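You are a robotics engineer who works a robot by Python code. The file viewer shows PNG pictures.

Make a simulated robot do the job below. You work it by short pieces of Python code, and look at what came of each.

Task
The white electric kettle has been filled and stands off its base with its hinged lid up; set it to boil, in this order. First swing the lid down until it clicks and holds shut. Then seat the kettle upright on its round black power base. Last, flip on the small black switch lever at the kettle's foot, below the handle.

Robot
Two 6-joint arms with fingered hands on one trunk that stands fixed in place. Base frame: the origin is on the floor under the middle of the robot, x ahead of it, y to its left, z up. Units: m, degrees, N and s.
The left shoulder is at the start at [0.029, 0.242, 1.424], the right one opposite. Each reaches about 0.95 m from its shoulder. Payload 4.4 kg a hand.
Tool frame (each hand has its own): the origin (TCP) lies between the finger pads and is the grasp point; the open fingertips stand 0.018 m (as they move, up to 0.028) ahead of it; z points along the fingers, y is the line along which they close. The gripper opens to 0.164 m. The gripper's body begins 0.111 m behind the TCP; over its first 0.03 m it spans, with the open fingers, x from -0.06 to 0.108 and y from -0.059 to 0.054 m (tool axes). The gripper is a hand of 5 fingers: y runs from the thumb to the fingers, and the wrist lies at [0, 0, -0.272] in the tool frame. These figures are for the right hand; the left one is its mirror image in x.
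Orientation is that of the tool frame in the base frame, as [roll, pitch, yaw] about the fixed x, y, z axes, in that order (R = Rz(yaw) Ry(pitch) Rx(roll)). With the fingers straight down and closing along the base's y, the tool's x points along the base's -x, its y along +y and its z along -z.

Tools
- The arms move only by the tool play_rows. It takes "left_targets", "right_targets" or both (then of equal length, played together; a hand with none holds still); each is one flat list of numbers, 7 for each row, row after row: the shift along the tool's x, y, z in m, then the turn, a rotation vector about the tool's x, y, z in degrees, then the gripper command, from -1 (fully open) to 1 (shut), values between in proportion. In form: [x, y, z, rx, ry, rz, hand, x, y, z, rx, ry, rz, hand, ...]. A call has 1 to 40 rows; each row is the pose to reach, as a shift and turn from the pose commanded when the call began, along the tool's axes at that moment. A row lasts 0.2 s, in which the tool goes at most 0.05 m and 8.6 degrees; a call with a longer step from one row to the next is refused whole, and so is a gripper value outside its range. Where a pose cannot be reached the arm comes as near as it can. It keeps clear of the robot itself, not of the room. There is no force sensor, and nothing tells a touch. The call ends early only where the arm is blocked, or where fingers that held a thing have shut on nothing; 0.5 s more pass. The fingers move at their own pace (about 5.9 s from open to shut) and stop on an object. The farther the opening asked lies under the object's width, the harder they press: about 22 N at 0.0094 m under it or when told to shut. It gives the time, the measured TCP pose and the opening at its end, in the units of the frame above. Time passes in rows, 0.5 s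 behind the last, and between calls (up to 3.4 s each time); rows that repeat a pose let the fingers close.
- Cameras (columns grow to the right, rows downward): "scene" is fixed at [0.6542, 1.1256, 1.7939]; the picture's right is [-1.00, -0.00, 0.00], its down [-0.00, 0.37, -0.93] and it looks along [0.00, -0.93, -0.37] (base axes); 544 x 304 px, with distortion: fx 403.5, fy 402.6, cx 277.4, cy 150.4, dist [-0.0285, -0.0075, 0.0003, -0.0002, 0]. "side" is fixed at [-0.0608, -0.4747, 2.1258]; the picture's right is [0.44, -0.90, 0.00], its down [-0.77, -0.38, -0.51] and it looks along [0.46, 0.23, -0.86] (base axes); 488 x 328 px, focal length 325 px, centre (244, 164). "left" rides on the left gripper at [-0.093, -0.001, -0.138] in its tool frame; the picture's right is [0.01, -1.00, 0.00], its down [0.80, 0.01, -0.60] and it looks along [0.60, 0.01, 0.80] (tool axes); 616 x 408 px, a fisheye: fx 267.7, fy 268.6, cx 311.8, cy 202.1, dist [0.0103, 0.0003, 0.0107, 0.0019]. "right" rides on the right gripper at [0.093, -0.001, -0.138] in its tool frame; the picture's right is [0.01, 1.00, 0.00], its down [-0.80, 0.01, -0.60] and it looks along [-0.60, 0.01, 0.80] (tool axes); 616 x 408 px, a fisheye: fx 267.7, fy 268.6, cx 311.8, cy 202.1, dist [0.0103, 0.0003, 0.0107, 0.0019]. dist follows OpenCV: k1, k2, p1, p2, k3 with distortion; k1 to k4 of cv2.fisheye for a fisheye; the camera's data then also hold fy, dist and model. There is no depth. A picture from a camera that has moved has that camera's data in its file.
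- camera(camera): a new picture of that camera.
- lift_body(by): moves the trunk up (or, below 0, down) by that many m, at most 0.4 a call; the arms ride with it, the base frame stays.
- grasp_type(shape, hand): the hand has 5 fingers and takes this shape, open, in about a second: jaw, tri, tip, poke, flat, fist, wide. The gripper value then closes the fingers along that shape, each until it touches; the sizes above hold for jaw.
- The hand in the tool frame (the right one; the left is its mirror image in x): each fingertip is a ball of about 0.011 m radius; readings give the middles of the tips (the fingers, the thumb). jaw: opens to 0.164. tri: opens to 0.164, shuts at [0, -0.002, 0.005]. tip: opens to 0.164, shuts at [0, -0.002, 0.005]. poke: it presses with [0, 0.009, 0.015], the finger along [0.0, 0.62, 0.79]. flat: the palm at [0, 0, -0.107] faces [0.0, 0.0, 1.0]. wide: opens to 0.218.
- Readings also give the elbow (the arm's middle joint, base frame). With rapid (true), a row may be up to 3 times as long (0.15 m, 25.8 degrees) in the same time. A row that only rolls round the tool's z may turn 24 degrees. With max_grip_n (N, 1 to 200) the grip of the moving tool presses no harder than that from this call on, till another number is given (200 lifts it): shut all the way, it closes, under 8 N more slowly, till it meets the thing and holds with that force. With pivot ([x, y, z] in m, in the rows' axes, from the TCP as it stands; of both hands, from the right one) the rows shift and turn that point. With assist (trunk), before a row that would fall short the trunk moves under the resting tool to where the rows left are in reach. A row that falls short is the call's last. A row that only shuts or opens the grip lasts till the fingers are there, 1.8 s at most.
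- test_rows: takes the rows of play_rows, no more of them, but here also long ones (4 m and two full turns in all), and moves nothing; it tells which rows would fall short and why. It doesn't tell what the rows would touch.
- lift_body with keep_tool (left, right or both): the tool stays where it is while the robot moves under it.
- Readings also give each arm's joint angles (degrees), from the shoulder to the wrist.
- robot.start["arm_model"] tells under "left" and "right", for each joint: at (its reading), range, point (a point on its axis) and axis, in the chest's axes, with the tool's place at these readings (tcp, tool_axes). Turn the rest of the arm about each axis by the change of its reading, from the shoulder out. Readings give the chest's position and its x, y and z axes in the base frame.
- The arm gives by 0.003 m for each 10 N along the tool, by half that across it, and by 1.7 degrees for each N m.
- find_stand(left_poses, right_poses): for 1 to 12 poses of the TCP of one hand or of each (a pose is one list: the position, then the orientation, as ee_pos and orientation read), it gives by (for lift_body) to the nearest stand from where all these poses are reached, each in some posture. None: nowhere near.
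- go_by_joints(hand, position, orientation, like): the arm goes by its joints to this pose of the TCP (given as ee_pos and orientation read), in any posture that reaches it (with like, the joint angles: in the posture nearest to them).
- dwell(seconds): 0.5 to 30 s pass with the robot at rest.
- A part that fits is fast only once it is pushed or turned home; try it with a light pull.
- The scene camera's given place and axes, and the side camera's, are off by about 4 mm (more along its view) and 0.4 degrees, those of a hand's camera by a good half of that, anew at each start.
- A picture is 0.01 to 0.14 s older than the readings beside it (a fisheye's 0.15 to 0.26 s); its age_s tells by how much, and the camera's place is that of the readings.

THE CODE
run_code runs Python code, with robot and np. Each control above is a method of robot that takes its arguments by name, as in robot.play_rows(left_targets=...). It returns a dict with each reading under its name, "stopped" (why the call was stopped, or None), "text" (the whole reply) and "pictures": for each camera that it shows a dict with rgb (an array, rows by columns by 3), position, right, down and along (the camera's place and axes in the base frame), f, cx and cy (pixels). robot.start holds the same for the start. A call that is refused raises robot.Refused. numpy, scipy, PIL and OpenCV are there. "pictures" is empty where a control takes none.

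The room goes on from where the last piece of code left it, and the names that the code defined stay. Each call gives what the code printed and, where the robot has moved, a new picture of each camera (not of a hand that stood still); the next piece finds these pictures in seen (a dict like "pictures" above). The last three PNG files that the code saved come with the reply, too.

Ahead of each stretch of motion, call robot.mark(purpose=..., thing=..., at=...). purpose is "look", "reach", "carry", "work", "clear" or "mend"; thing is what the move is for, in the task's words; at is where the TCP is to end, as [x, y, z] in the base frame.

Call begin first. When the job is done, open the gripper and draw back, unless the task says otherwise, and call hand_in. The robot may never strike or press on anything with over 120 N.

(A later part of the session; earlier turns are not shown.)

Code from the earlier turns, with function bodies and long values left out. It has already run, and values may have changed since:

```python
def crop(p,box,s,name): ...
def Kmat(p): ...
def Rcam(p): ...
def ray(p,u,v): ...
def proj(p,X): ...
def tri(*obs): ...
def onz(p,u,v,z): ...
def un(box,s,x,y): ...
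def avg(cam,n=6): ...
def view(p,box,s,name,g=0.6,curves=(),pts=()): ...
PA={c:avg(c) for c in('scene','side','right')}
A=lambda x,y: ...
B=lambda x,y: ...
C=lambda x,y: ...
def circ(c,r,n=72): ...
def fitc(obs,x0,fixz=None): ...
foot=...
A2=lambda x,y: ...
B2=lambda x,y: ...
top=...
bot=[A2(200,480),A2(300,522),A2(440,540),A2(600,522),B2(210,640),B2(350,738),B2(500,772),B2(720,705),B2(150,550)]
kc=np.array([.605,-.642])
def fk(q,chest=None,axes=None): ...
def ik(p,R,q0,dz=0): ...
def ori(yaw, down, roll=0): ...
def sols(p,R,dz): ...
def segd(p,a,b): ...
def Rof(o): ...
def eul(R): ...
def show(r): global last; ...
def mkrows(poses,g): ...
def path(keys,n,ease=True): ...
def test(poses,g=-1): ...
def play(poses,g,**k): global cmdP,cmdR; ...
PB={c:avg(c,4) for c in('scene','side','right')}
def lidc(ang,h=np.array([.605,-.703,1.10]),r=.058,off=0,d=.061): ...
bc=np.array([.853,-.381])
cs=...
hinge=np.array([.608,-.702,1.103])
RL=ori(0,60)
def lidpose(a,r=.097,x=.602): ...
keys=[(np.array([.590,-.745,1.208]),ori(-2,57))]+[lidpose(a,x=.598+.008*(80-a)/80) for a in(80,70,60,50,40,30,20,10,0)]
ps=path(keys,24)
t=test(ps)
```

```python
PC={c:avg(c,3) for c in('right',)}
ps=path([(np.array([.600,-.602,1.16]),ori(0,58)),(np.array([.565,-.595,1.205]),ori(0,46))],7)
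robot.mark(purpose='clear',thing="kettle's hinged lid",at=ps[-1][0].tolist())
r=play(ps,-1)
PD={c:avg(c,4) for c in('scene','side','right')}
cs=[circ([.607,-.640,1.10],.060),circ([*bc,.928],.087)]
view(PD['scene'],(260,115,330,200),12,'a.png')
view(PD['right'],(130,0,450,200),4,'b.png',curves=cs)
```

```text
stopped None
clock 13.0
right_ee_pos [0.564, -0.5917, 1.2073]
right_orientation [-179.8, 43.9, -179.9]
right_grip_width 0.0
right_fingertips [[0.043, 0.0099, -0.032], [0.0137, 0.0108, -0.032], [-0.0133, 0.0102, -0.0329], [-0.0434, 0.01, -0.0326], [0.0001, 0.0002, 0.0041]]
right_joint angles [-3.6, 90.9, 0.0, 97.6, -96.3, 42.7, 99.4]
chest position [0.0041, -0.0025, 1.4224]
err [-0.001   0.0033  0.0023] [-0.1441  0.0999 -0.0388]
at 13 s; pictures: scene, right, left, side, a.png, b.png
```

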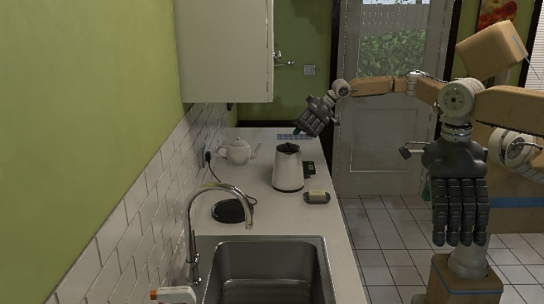

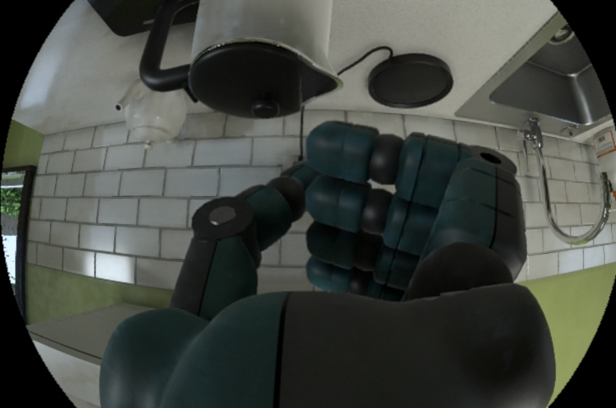

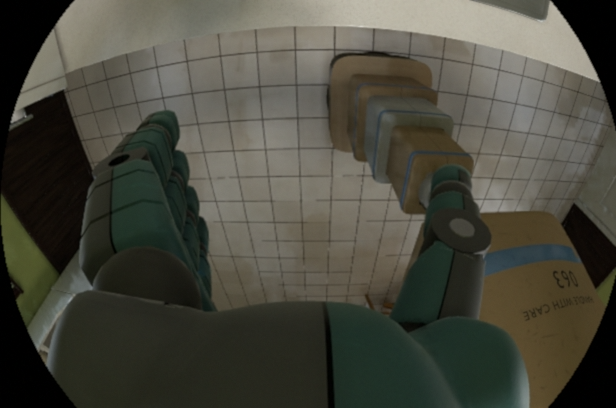

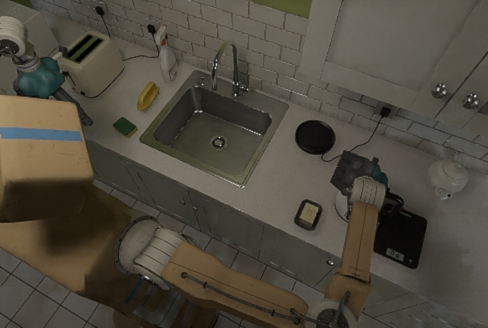

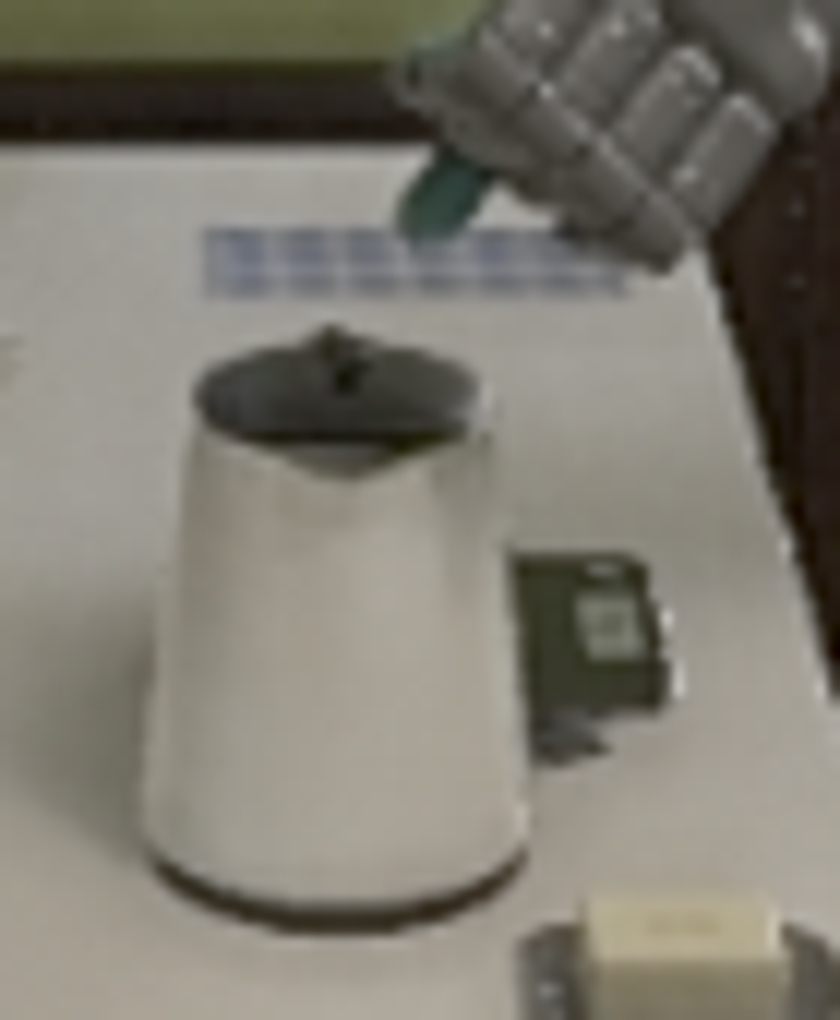

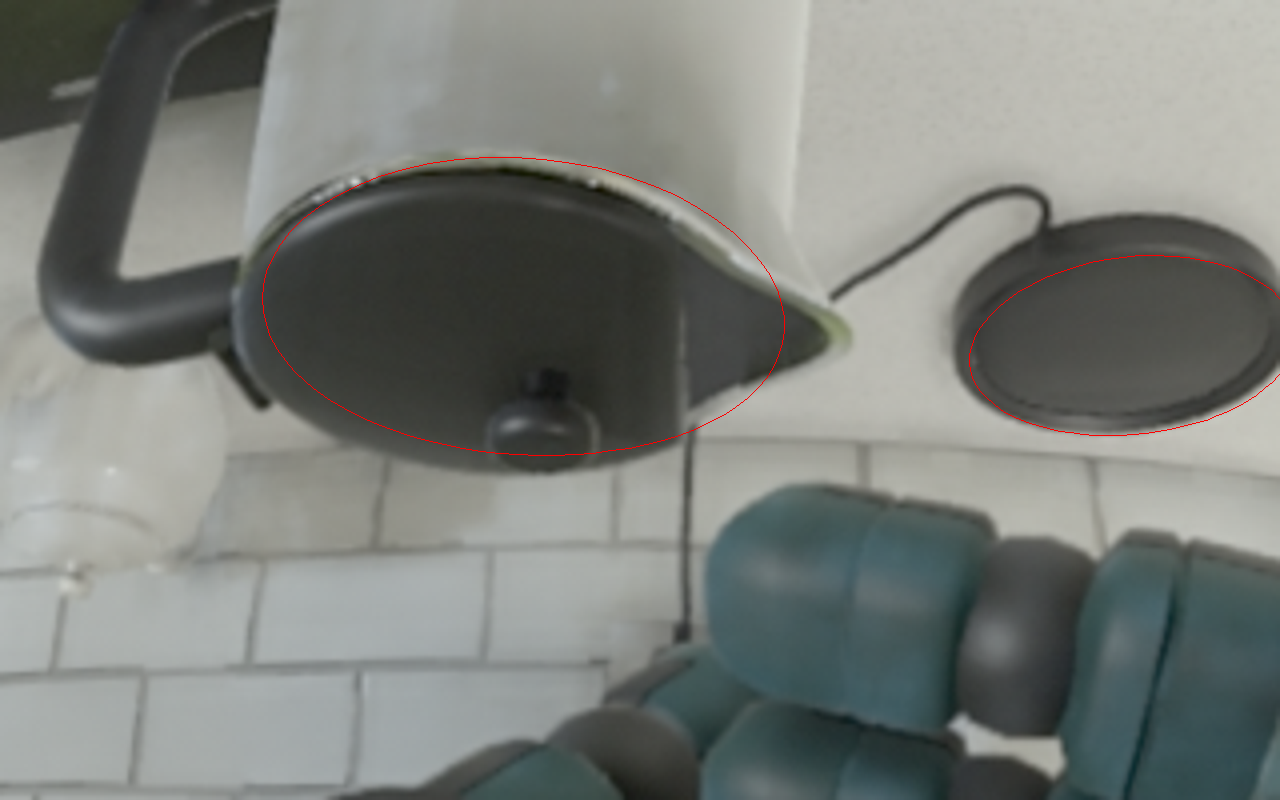

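```python
kc=np.array([.606,-.643]); RG=ori(-40,12,180); zG=RG[:,2]; fh=np.array([zG[0],zG[1],0]);fh/=np.linalg.norm(fh)
G=np.array([*kc,1.022])+.010*fh
pre=G-.125*zG; print(G,pre)
qa=np.array(last['right_joint angles'])
tgt=pre+[0,0,.12]
q1,e,_=ik(tgt,RG,[0,50,0,120,0,-70,150]); print(q1,e)
a=fk(qa)[0]
for s in np.linspace(0,1,11):
    P,R,pts=fk(qa+(q1-qa)*s)
    tips=P+np.array([[.054,.133,0],[-.054,.133,0],[0,-.138,0]])@R.T
    print(P.round(3),round(segd(P,a,tgt),3),tips.round(2).tolist())
```

```text
[ 0.6137 -0.6494  1.022 ] [ 0.52   -0.5708  1.048 ]
[ -7.5765  42.2737   0.     120.5606 -24.2283 -64.0397 156.263 ] 2.9922431504584253e-12
[ 0.56  -0.591  1.211] 0.0 [[0.52, -0.46, 1.17], [0.6, -0.46, 1.25], [0.56, -0.73, 1.21]]
[ 0.585 -0.531  1.22 ] 0.066 [[0.55, -0.39, 1.22], [0.62, -0.42, 1.3], [0.58, -0.66, 1.18]]
[ 0.602 -0.487  1.244] 0.118 [[0.58, -0.35, 1.28], [0.63, -0.41, 1.36], [0.6, -0.6, 1.16]]
[ 0.613 -0.463  1.274] 0.153 [[0.59, -0.35, 1.35], [0.63, -0.43, 1.41], [0.62, -0.54, 1.16]]
[ 0.617 -0.459  1.303] 0.171 [[0.59, -0.37, 1.42], [0.62, -0.47, 1.45], [0.63, -0.5, 1.17]]
[ 0.615 -0.473  1.322] 0.171 [[0.59, -0.43, 1.46], [0.6, -0.53, 1.45], [0.63, -0.47, 1.19]]
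[ 0.607 -0.499  1.325] 0.154 [[0.57, -0.5, 1.46], [0.58, -0.6, 1.43], [0.64, -0.45, 1.2]]
[ 0.593 -0.529  1.31 ] 0.122 [[0.55, -0.57, 1.44], [0.55, -0.65, 1.37], [0.64, -0.45, 1.21]]
[ 0.574 -0.555  1.276] 0.076 [[0.52, -0.63, 1.39], [0.51, -0.68, 1.29], [0.63, -0.45, 1.21]]
[ 0.55  -0.571  1.227] 0.027 [[0.49, -0.67, 1.31], [0.47, -0.69, 1.21], [0.62, -0.46, 1.19]]
[ 0.52  -0.571  1.168] 0.0 [[0.44, -0.68, 1.22], [0.43, -0.67, 1.12], [0.61, -0.47, 1.17]]
at 13 s; pictures: none, as the robot has not moved
```

```python
robot.mark(purpose='reach',thing='white electric kettle',at=G.tolist())
r=robot.go_by_joints(hand='right',position=tgt.tolist(),orientation=eul(RG),like=q1.tolist()); show(r)
if r['stopped'] is None and abs(r['right_joint angles'][5]-q1[5])<15:
    PE={'right':avg('right',3)}
    r=robot.grasp_type(shape='wide',hand='right'); show(r)
    r=robot.lift_body(by=-.12); show(r)
    cmdP=np.array(r['right_ee_pos']); cmdR=Rof(r['right_orientation'])
```

```text
stopped None
clock 17.3
right_ee_pos [0.52, -0.5717, 1.168]
right_orientation [-178.9, -78.0, -41.1]
right_grip_width 0.0
right_fingertips [[0.043, 0.0099, -0.032], [0.0137, 0.0108, -0.032], [-0.0133, 0.0102, -0.0329], [-0.0434, 0.01, -0.0326], [0.0001, 0.0002, 0.0041]]
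right_joint angles [-8.2, 43.4, 0.0, 121.2, -23.8, -64.4, 157.4]
chest position [0.0051, -0.0013, 1.4223]
stopped None
clock 18.2
right_ee_pos [0.5197, -0.5717, 1.1681]
right_orientation [-179.0, -77.9, -41.1]
right_grip_width 0.204
right_fingertips [[0.0435, 0.113, -0.0071], [0.0141, 0.1126, -0.0064], [-0.0142, 0.1134, -0.0074], [-0.0425, 0.1127, -0.0073], [0.0004, -0.1132, -0.0094]]
right_joint angles [-8.2, 43.4, 0.0, 121.2, -23.8, -64.4, 157.4]
chest position [0.005, -0.0013, 1.4223]
stopped None
clock 20.3
right_ee_pos [0.5194, -0.5704, 1.0492]
right_orientation [-178.9, -78.0, -41.0]
right_grip_width 0.2178
right_fingertips [[0.0425, 0.1214, -0.0113], [0.0139, 0.1212, -0.0108], [-0.0145, 0.1207, -0.0111], [-0.0433, 0.121, -0.0109], [-0.0002, -0.1238, -0.0161]]
right_joint angles [-8.2, 43.9, 0.0, 121.7, -23.8, -64.7, 157.9]
chest position [0.0072, 0.0004, 1.3016]
at 20 s; pictures: scene, right, left, side
```

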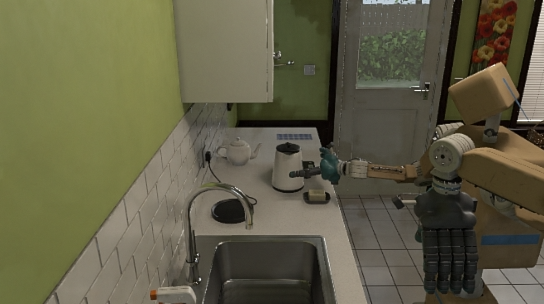

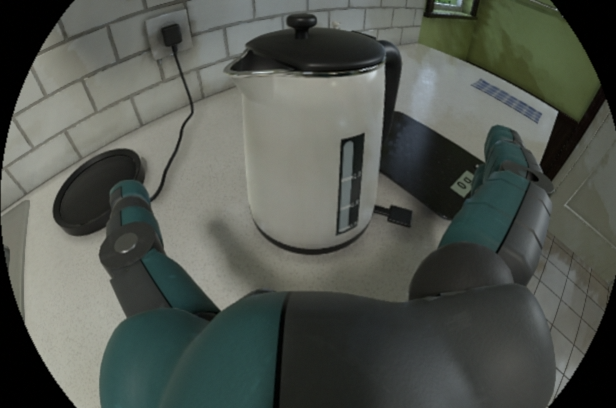

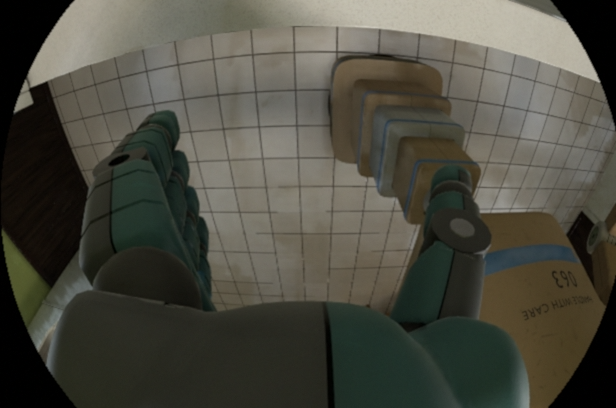

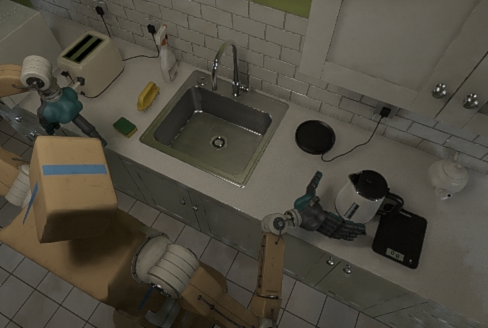

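```python
PF={c:avg(c,4) for c in('scene','side','right')}
cs=[circ([*kc,1.10],.060),circ([*kc,.907],.078),circ([*kc,.918],.081),circ([*bc,.928],.087),circ([*bc,.907],.088)]
view(PF['right'],(210,0,430,270),4.5,'a.png',curves=cs)
view(PF['right'],(40,135,170,250),9,'b.png',curves=cs,g=.5)
view(PF['right'],(350,185,430,245),12,'c.png',g=.45)
```

```text
at 20 s; pictures: a.png, b.png, c.png
```

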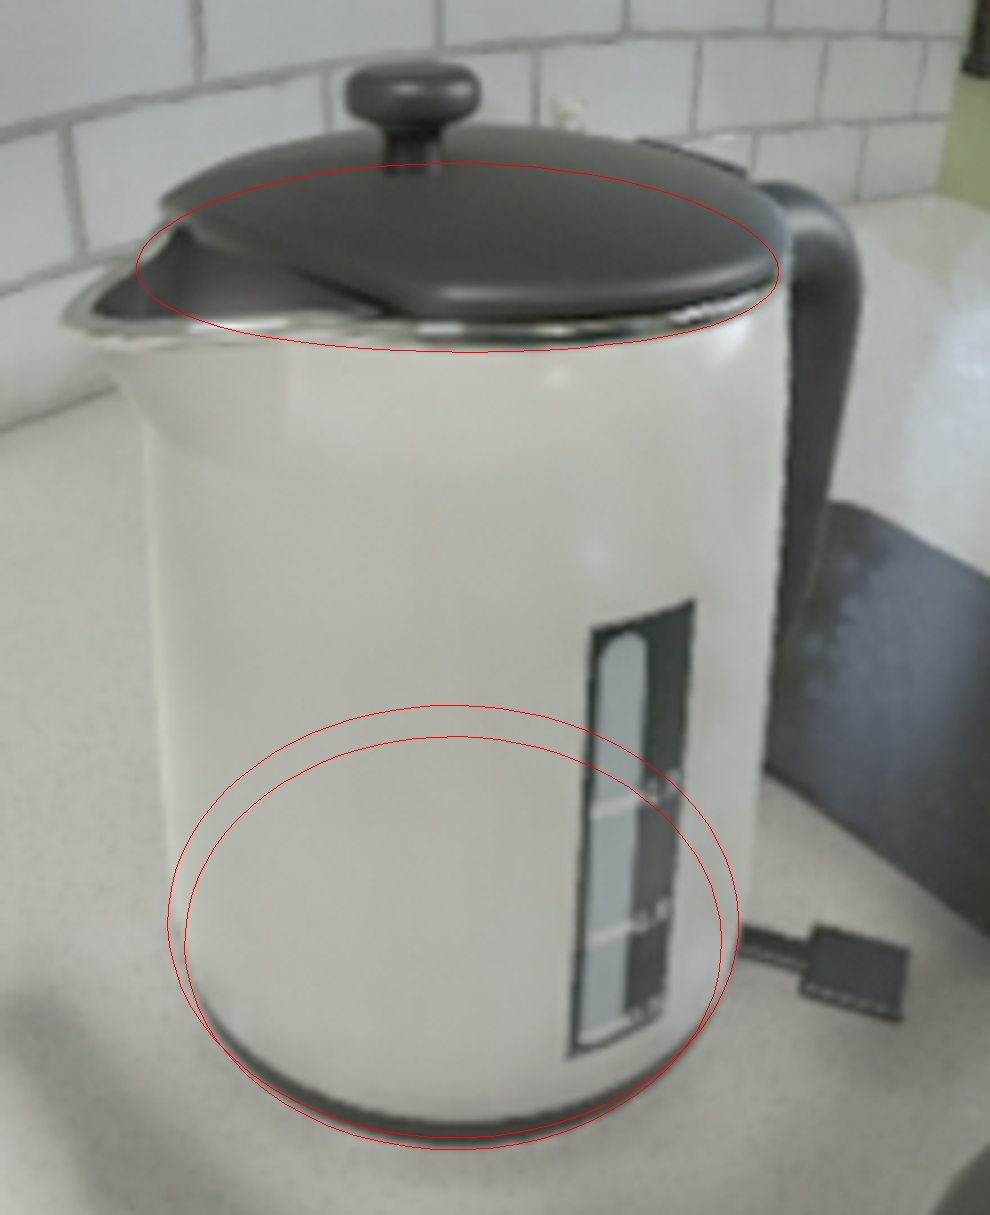

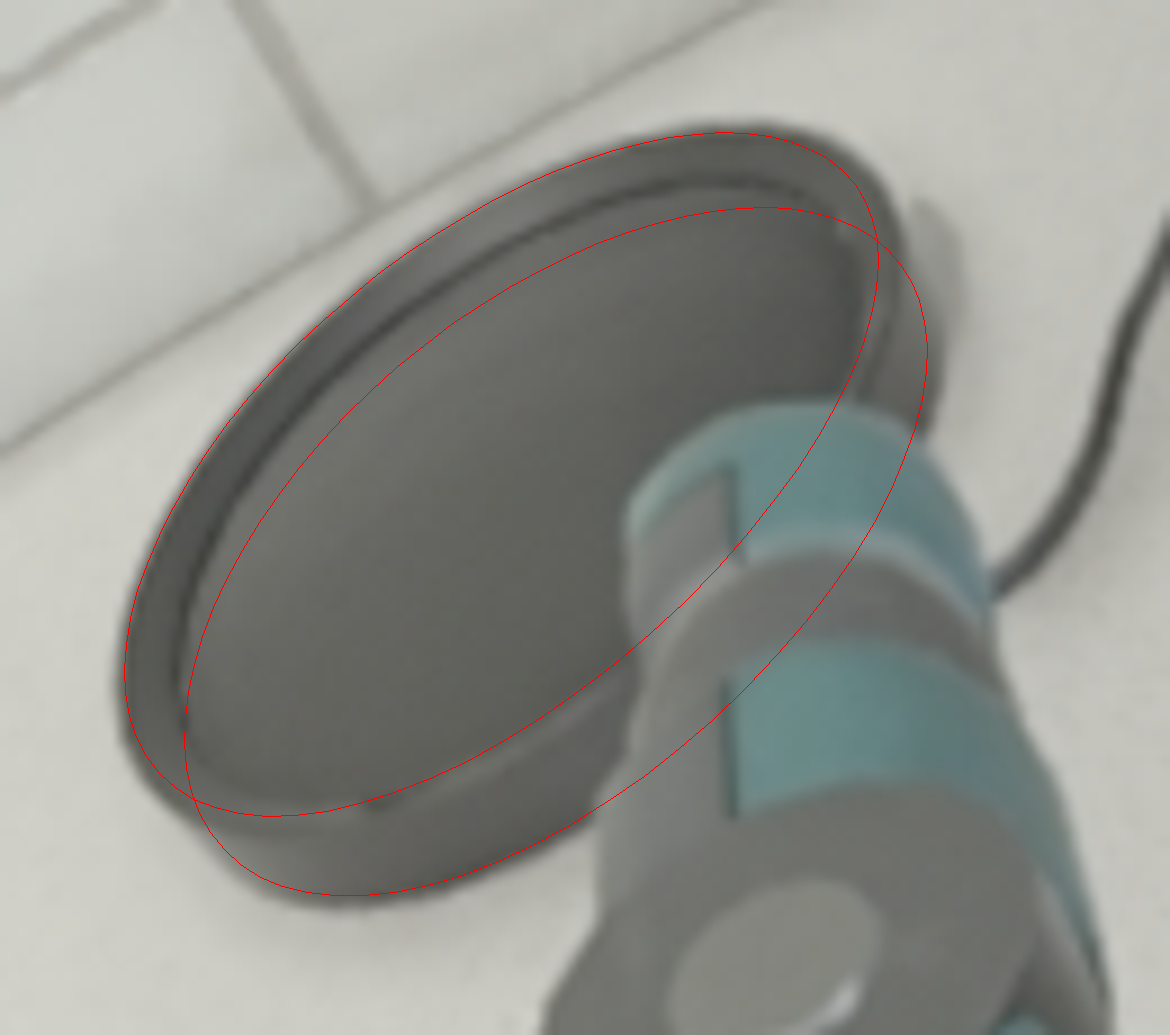

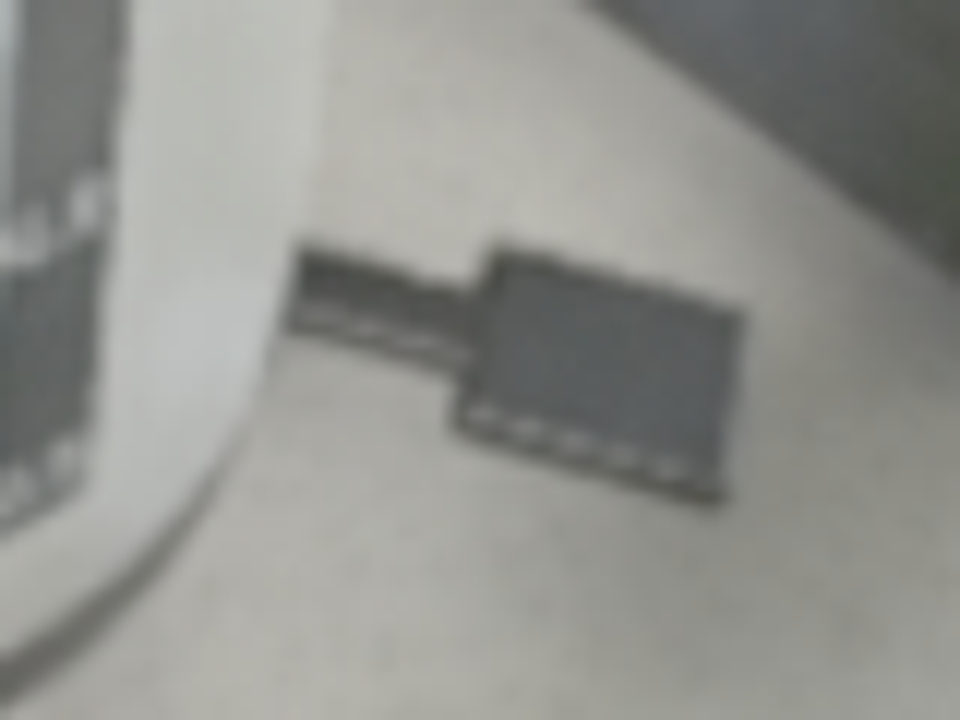

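```python
F1=lambda x,y:(PF['right'],*un((210,0),4.5,x,y))
F2=lambda x,y:(PF['right'],*un((40,135),9,x,y))
F3=lambda x,y:(PF['right'],*un((350,185),12,x,y))
Bq=lambda x,y:(PB['right'],*un((310,0),5,x,y))
print('near outer',tri(F3(728,492),C(365,96),B(418,955)))
print('far outer',tri(F3(746,320),C(300,125),B(488,948)))
print('near inner',tri(F3(458,410),C(397,155),B(398,880)))
print('far inner',tri(F3(492,245),C(328,188),B(462,872)))
print('root',tri(F3(295,278),C(380,215),B(420,820)))
print('gauge TL',tri(F1(590,628),B(345,565)),'BR',tri(F1(660,1018),C(528,216),B(292,772)),'BL',tri(F1(567,1058),C(598,226),B(222,725)))
view(PE['right'],(0,100,200,300),5,'a.png',curves=cs,g=.5)
view(PE['right'],(0,0,616,408),2,'b.png',curves=cs)
view(PF['right'],(235,190,390,265),8,'c.png')
```

```text
near outer (array([ 0.4891, -0.6947,  0.928 ]), [0.0032, 0.0033, 0.0041])
far outer (array([ 0.5007, -0.7138,  0.9281]), [0.0033, 0.0038, 0.0041])
near inner (array([ 0.5118, -0.6813,  0.9275]), [0.0044, 0.0035, 0.0032])
far inner (array([ 0.524 , -0.7005,  0.9272]), [0.0041, 0.0034, 0.0047])
root (array([ 0.5348, -0.6823,  0.9267]), [0.0036, 0.003, 0.0034])
gauge TL (array([ 0.5377, -0.6141,  1.0576]), [0.0001, 0.0001]) BR (array([ 0.5251, -0.6382,  0.94  ]), [0.0033, 0.003, 0.003]) BL (array([ 0.5304, -0.6131,  0.9396]), [0.004, 0.0039, 0.0031])
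at 20 s; pictures: a.png, b.png, c.png
```

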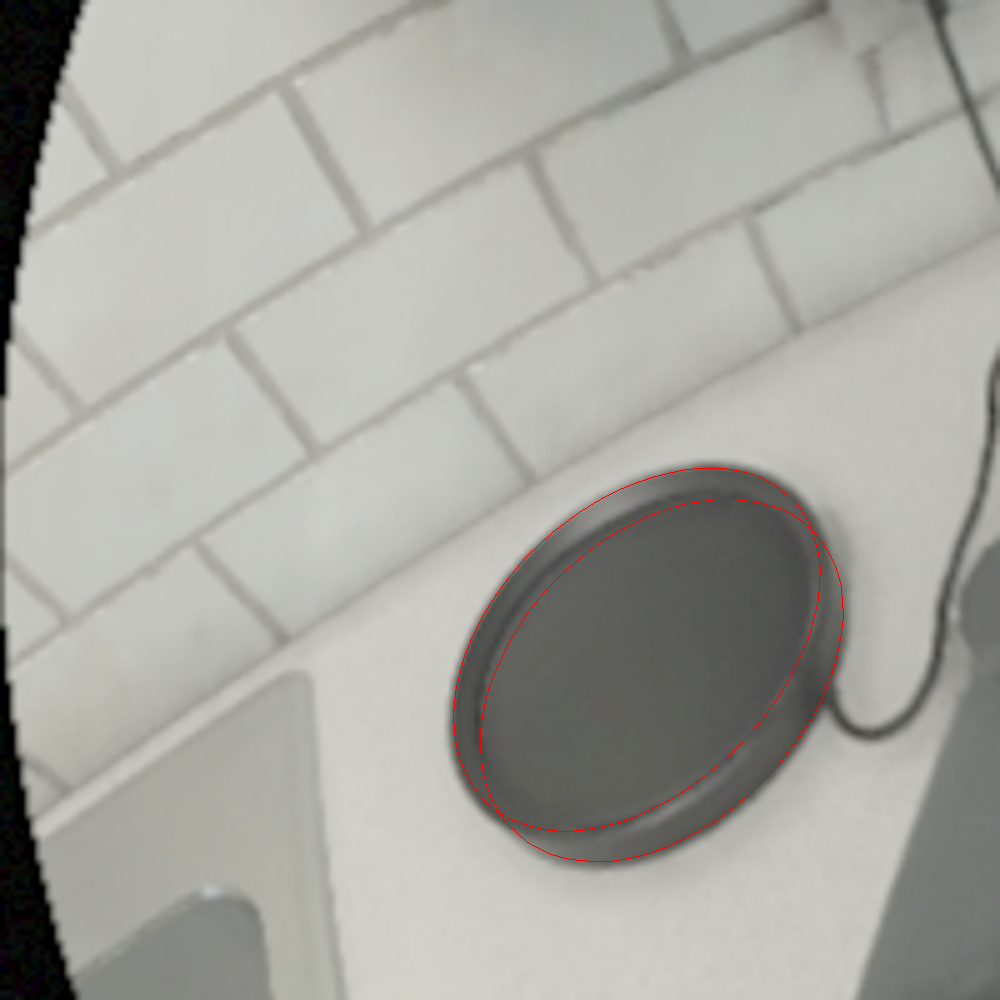

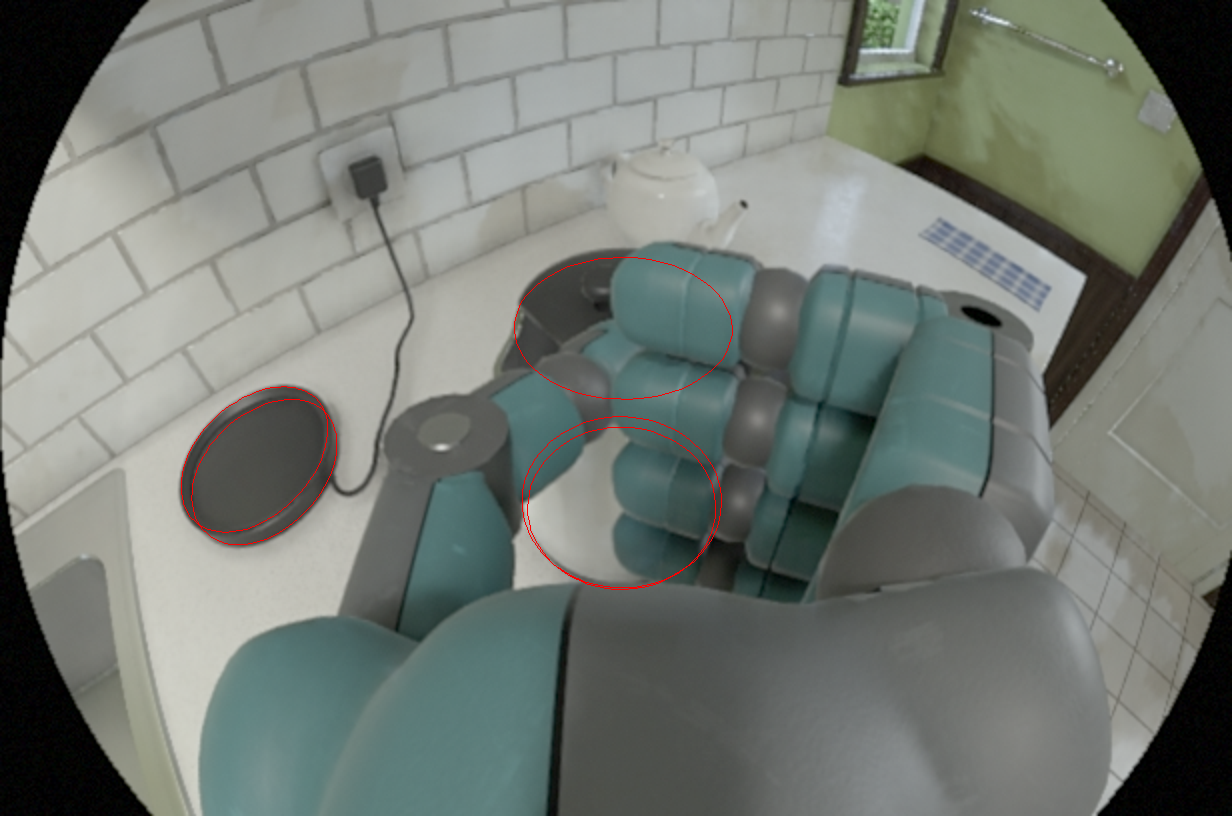

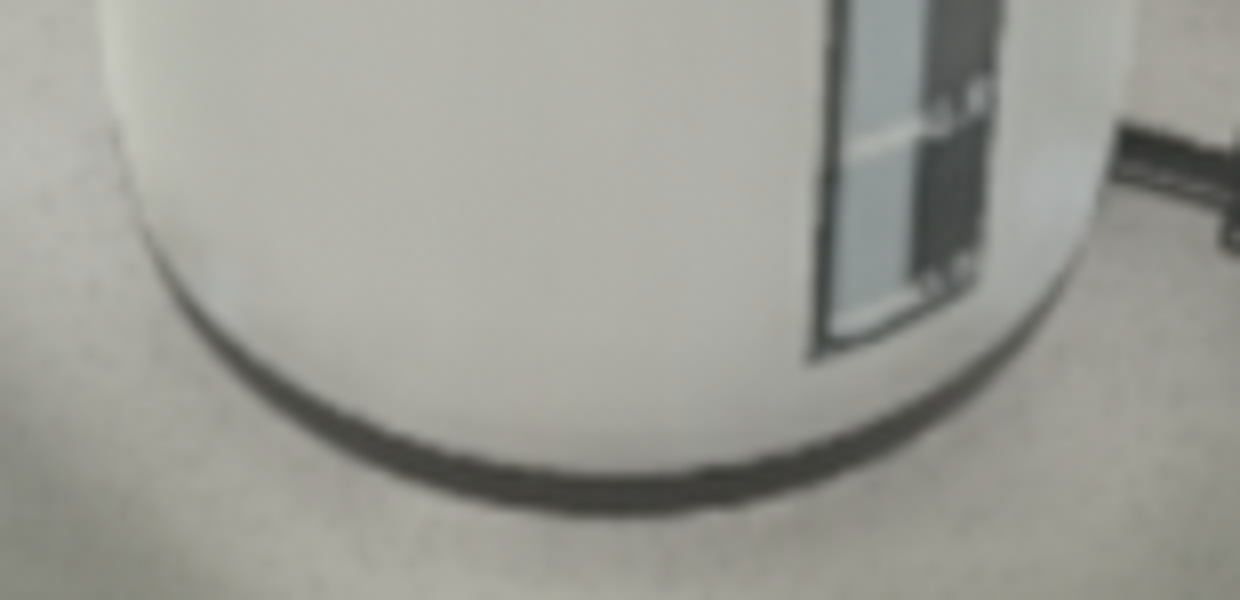

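```python
F4=lambda x,y:(PF['right'],*un((235,190),8,x,y))
E1=lambda x,y:(PE['right'],*un((0,100),5,x,y))
footF=[F4(170,295),F4(250,392),F4(400,481),F4(620,519),F4(850,478),F4(990,385),F4(1060,298)]
print('foot F only',fitc(footF,[.606,-.643,.907,.079],fixz=.907))
print('foot all',fitc(footF+foot,[.606,-.643,.907,.079]))
topF=[F2(117,690),F2(170,505),F2(320,318),F2(520,180),F2(740,122),F2(850,153),F2(895,220),E1(451,720),E1(480,625),E1(570,520),E1(700,462),E1(790,485)]
botF=[F2(260,888),F2(360,905),F2(500,870),F2(942,350),F2(930,420),E1(560,860),E1(620,865),E1(720,825),E1(800,745),E1(845,610)]
print('top',fitc(topF,[.853,-.381,.928,.088]));print('bot',fitc(botF,[.853,-.381,.907,.088]))
print('top all',fitc(topF+top,[.853,-.381,.928,.088]));print('bot all',fitc(botF+bot,[.853,-.381,.907,.088]))
innF=[F2(178,680),F2(225,510),F2(370,335),F2(560,215),F2(720,180),F2(810,200),E1(477,720),E1(510,620),E1(600,532),E1(720,494),E1(790,520)]
print('inner',fitc(innF,[.853,-.381,.92,.08]))
```

```text
foot F only (array([ 0.6075, -0.6462,  0.9168,  0.0803]), array([-0.17, -0.09,  0.1 , -0.11,  0.44, -0.14, -0.19]))
foot all (array([ 0.6054, -0.6446,  0.908 ,  0.079 ]), array([-0.11, -0.2 , -0.35, -0.63, -0.14, -0.4 , -0.2 ,  0.51,  0.07, -0.02, -0.62, -1.01,  1.2 ,  1.46,  0.78, -0.31, -0.52,  0.38,  1.43,  1.51]))
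top (array([ 0.8481, -0.3834,  0.9305,  0.0891]), array([ 0.07, -0.05,  0.  ,  0.07, -0.05, -0.17, -0.06,  0.23, -0.38, -0.32,  0.55,  0.07]))
bot (array([ 0.855 , -0.3808,  0.9048,  0.09  ]), array([ 0.14, -0.14, -0.22,  0.38,  0.11, -0.18,  0.2 ,  0.3 ,  0.09, -0.63]))
top all (array([ 0.8511, -0.3828,  0.9288,  0.0894]), array([ 0.28,  0.11,  0.13,  0.17,  0.06, -0.06,  0.05,  0.18, -0.54, -0.52,  0.36,  0.04,  0.61,  0.3 ,  0.25, -0.13, -0.05, -0.35, -0.4 , -0.08, -0.38,
       -0.61]))
bot all (array([ 0.8504, -0.382 ,  0.9082,  0.089 ]), array([ 0.25,  0.09,  0.09,  0.55,  0.32, -0.29, -0.07, -0.04, -0.19, -0.73,  0.1 , -0.14, -0.2 , -0.22,  0.06,  0.15,  0.15, -0.48,  0.07]))
inner (array([ 0.8462, -0.3834,  0.9246,  0.0795]), array([-0.46,  0.05,  0.21,  0.21, -0.11, -0.17,  0.47,  0.17, -0.41, -0.14,  0.3 ]))
at 20 s; pictures: none, as the robot has not moved
```

```python
kc=np.array([.606,-.645]); bc=np.array([.851,-.3825])
cmdP=np.array([.5197,-.5706,1.0487]); cmdR=RG.copy()
G=np.array([*kc,1.021])+.010*fh+.001*RG[:,1]
ps=path([(G,RG)],9); g=list(np.linspace(-.95,-.62,9))
t=test(ps+[(G+[0,0,.055],RG),(np.array([*bc,1.075])+.01*fh,ori(-36,12,180)),(np.array([*bc,1.03])+.01*fh,ori(-36,12,180))],-1)
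if 'every row is in reach' in t:
    robot.mark(purpose='reach',thing='white electric kettle',at=G.tolist())
    r=play(ps+[ps[-1]]*3,g+[1,1,1])
```

```text
every row is in reach
right fingertips at the last pose, as now bent (base frame): [[0.786, -0.486, 1.074], [0.781, -0.482, 1.045], [0.777, -0.479, 1.018], [0.772, -0.475, 0.99], [0.919, -0.28, 1.033]]
stopped None
clock 25.0
right_ee_pos [0.614, -0.6521, 1.0186]
right_orientation [177.0, -77.9, -37.0]
right_grip_width 0.1504
right_fingertips [[0.0431, 0.0808, 0.0064], [0.0134, 0.0808, 0.0059], [-0.0143, 0.0807, 0.0057], [-0.043, 0.0816, 0.0062], [-0.0003, -0.0908, 0.0048]]
right_joint angles [4.8, 44.7, 0.0, 95.7, -21.5, -49.4, 157.8]
chest position [0.0074, -0.0004, 1.3017]
err [ 0.001   0.0001 -0.0024] [-0.4279  0.4681  0.0661]
at 25 s; pictures: scene, right, side
```

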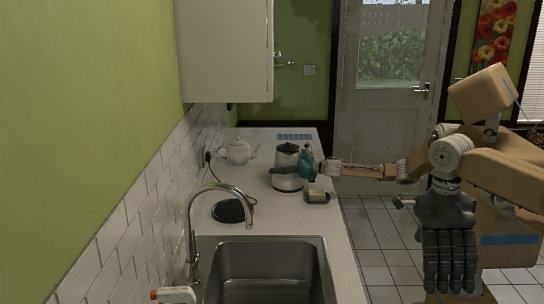

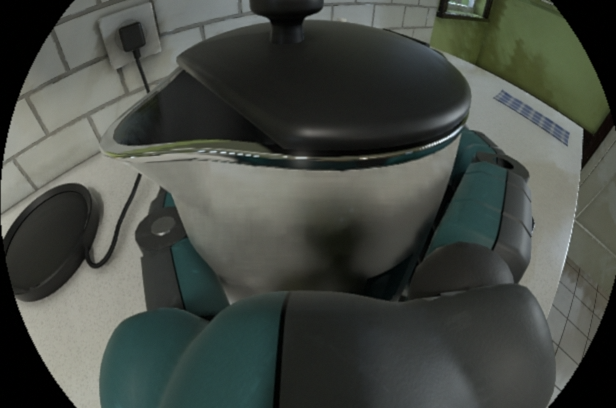

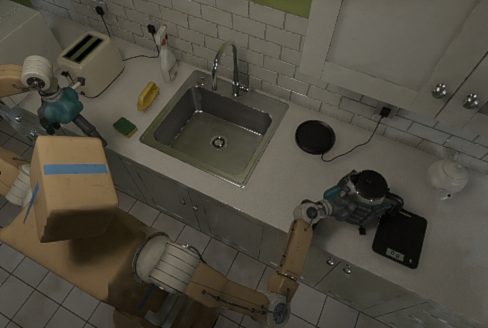

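```python
t=robot.test_rows(right_targets=[0,0,0,0,0,0,1])
tp=np.array(t['right fingertips at the last pose, as now bent (base frame)']); print((tp-cmdP)@cmdR)
PG={c:avg(c,4) for c in('scene','side','right')}
cs=[circ([*kc,1.102],.060),circ([*kc,.908],.079),circ([*bc,.929],.089)]
view(PG['right'],(0,0,616,408),2,'a.png',curves=cs)
view(PG['scene'],(255,125,345,210),11,'b.png',curves=cs)
view(PG['side'],(310,155,415,250),10,'c.png',curves=cs,g=.5)
```

```text
[[ 0.0423  0.0807  0.0068]
 [ 0.0136  0.0809  0.0064]
 [-0.0149  0.0804  0.0067]
 [-0.0435  0.0813  0.0069]
 [-0.0008 -0.0912  0.006 ]]
at 25 s; pictures: scene, side, a.png, b.png, c.png
```

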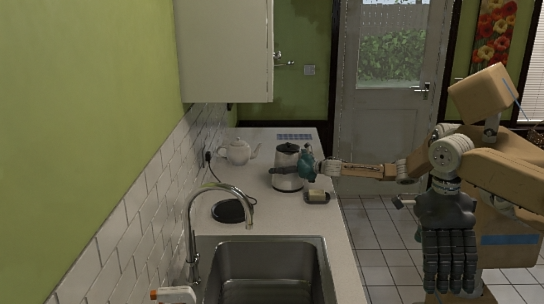

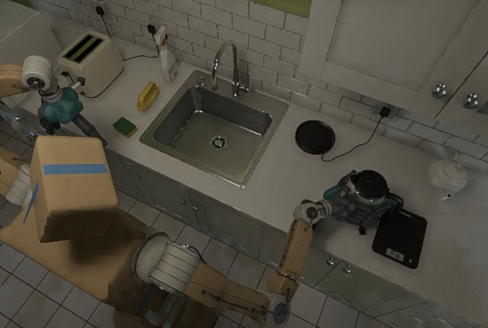

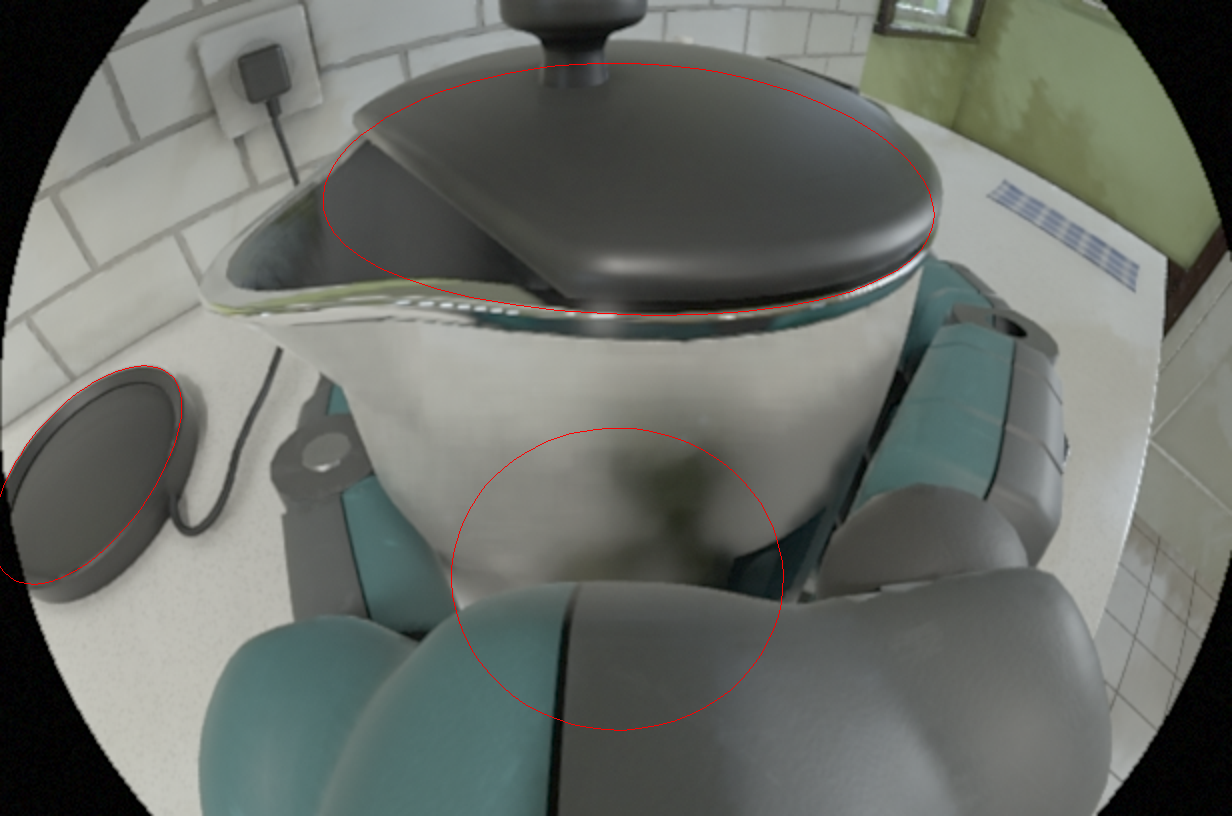

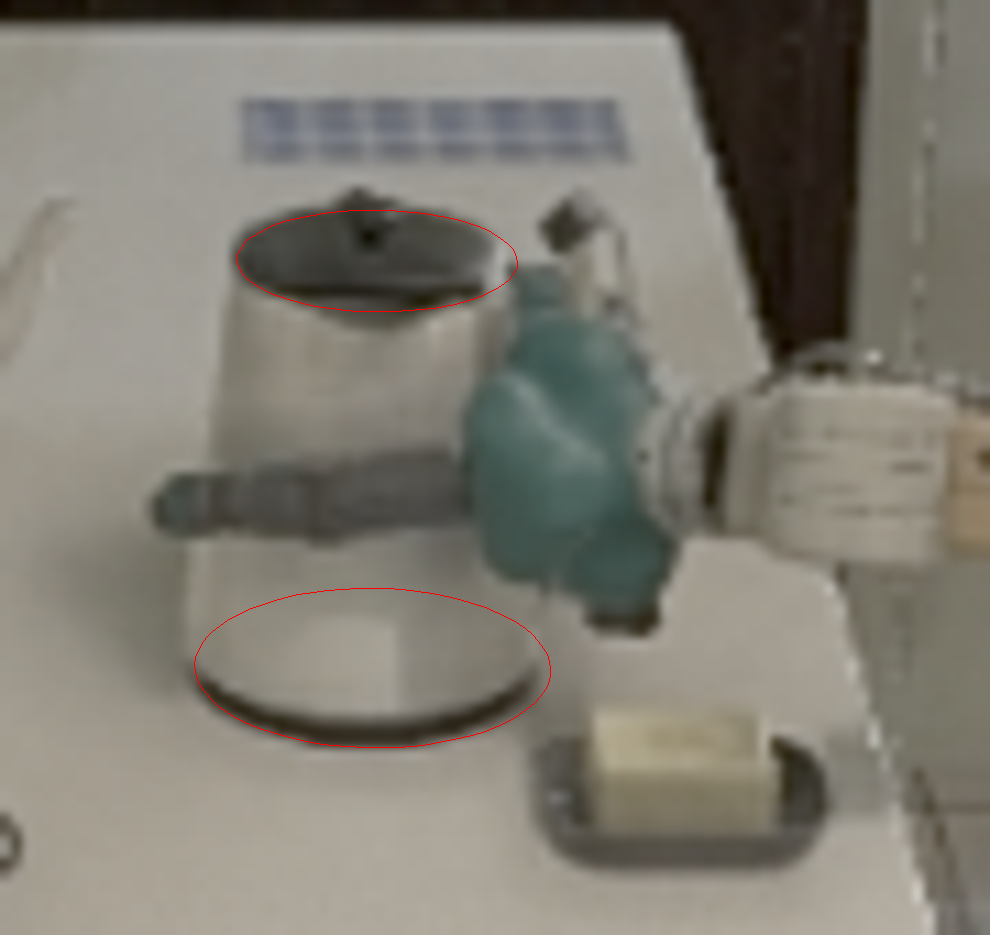

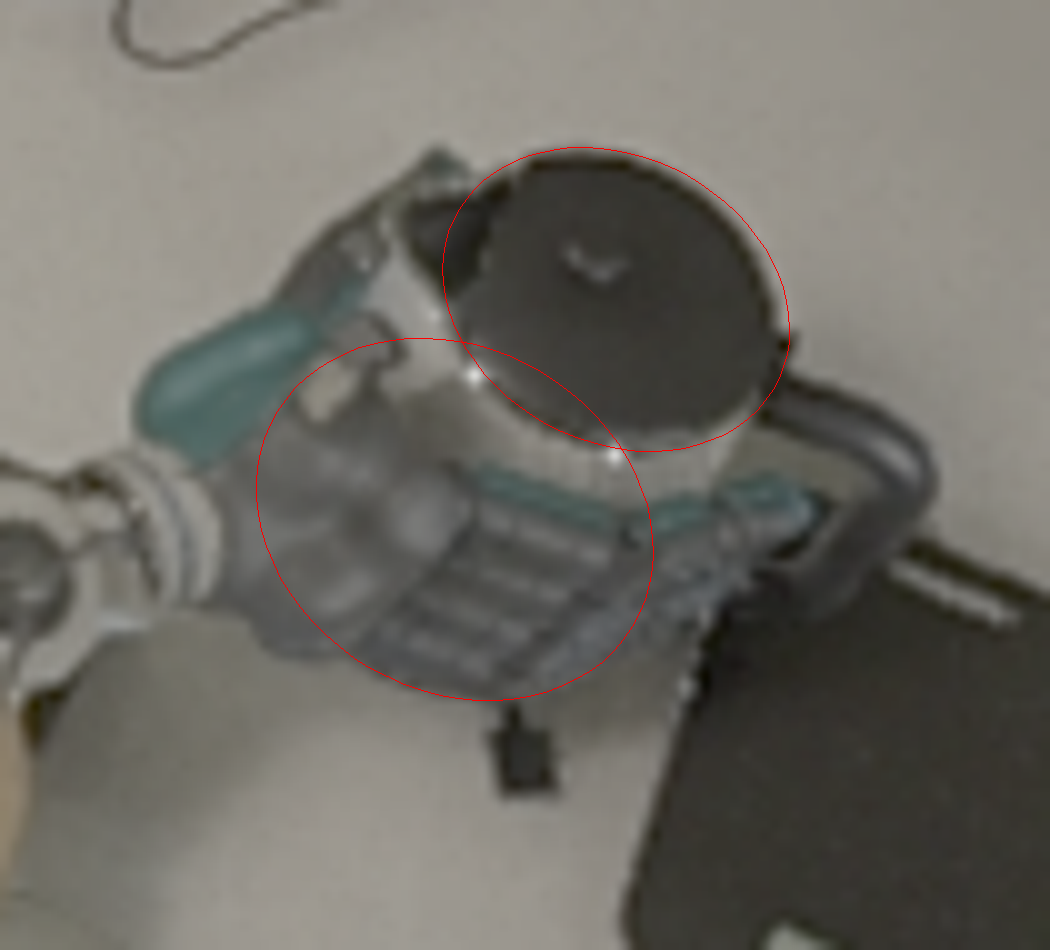

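```python
G_meas=np.array(last['right_ee_pos']); RG_meas=Rof(last['right_orientation'])
robot.mark(purpose='carry',thing='white electric kettle',at=(np.array([*bc,1.035])+.01*fh).tolist())
ps=[(G,RG)]*2+path([(G+[0,0,.03],RG)],6)
r=play(ps,1)
PH={c:avg(c,3) for c in('scene','side','right')}
view(PH['scene'],(255,125,345,210),11,'b.png',curves=cs)
a=np.stack([PG['right']['rgb'].mean(2),PH['right']['rgb'].mean(2),PH['right']['rgb'].mean(2)],2)
view(dict(PH['right'],rgb=a),(0,0,616,408),2,'a.png')
```

```text
stopped None
clock 27.1
right_ee_pos [0.6141, -0.6557, 1.0467]
right_orientation [178.3, -78.0, -38.4]
right_grip_width 0.1446
right_fingertips [[0.0432, 0.0723, 0.0084], [0.0133, 0.0728, 0.0089], [-0.0144, 0.073, 0.0083], [-0.0431, 0.0733, 0.008], [0.0002, -0.0848, 0.0072]]
right_joint angles [5.1, 48.1, 0.0, 98.6, -17.7, -52.7, 157.2]
chest position [0.0083, -0.0024, 1.3019]
err [ 0.0011 -0.0035 -0.0043] [-0.2739  0.2234 -0.0629]
at 27 s; pictures: scene, right, side, b.png, a.png
```

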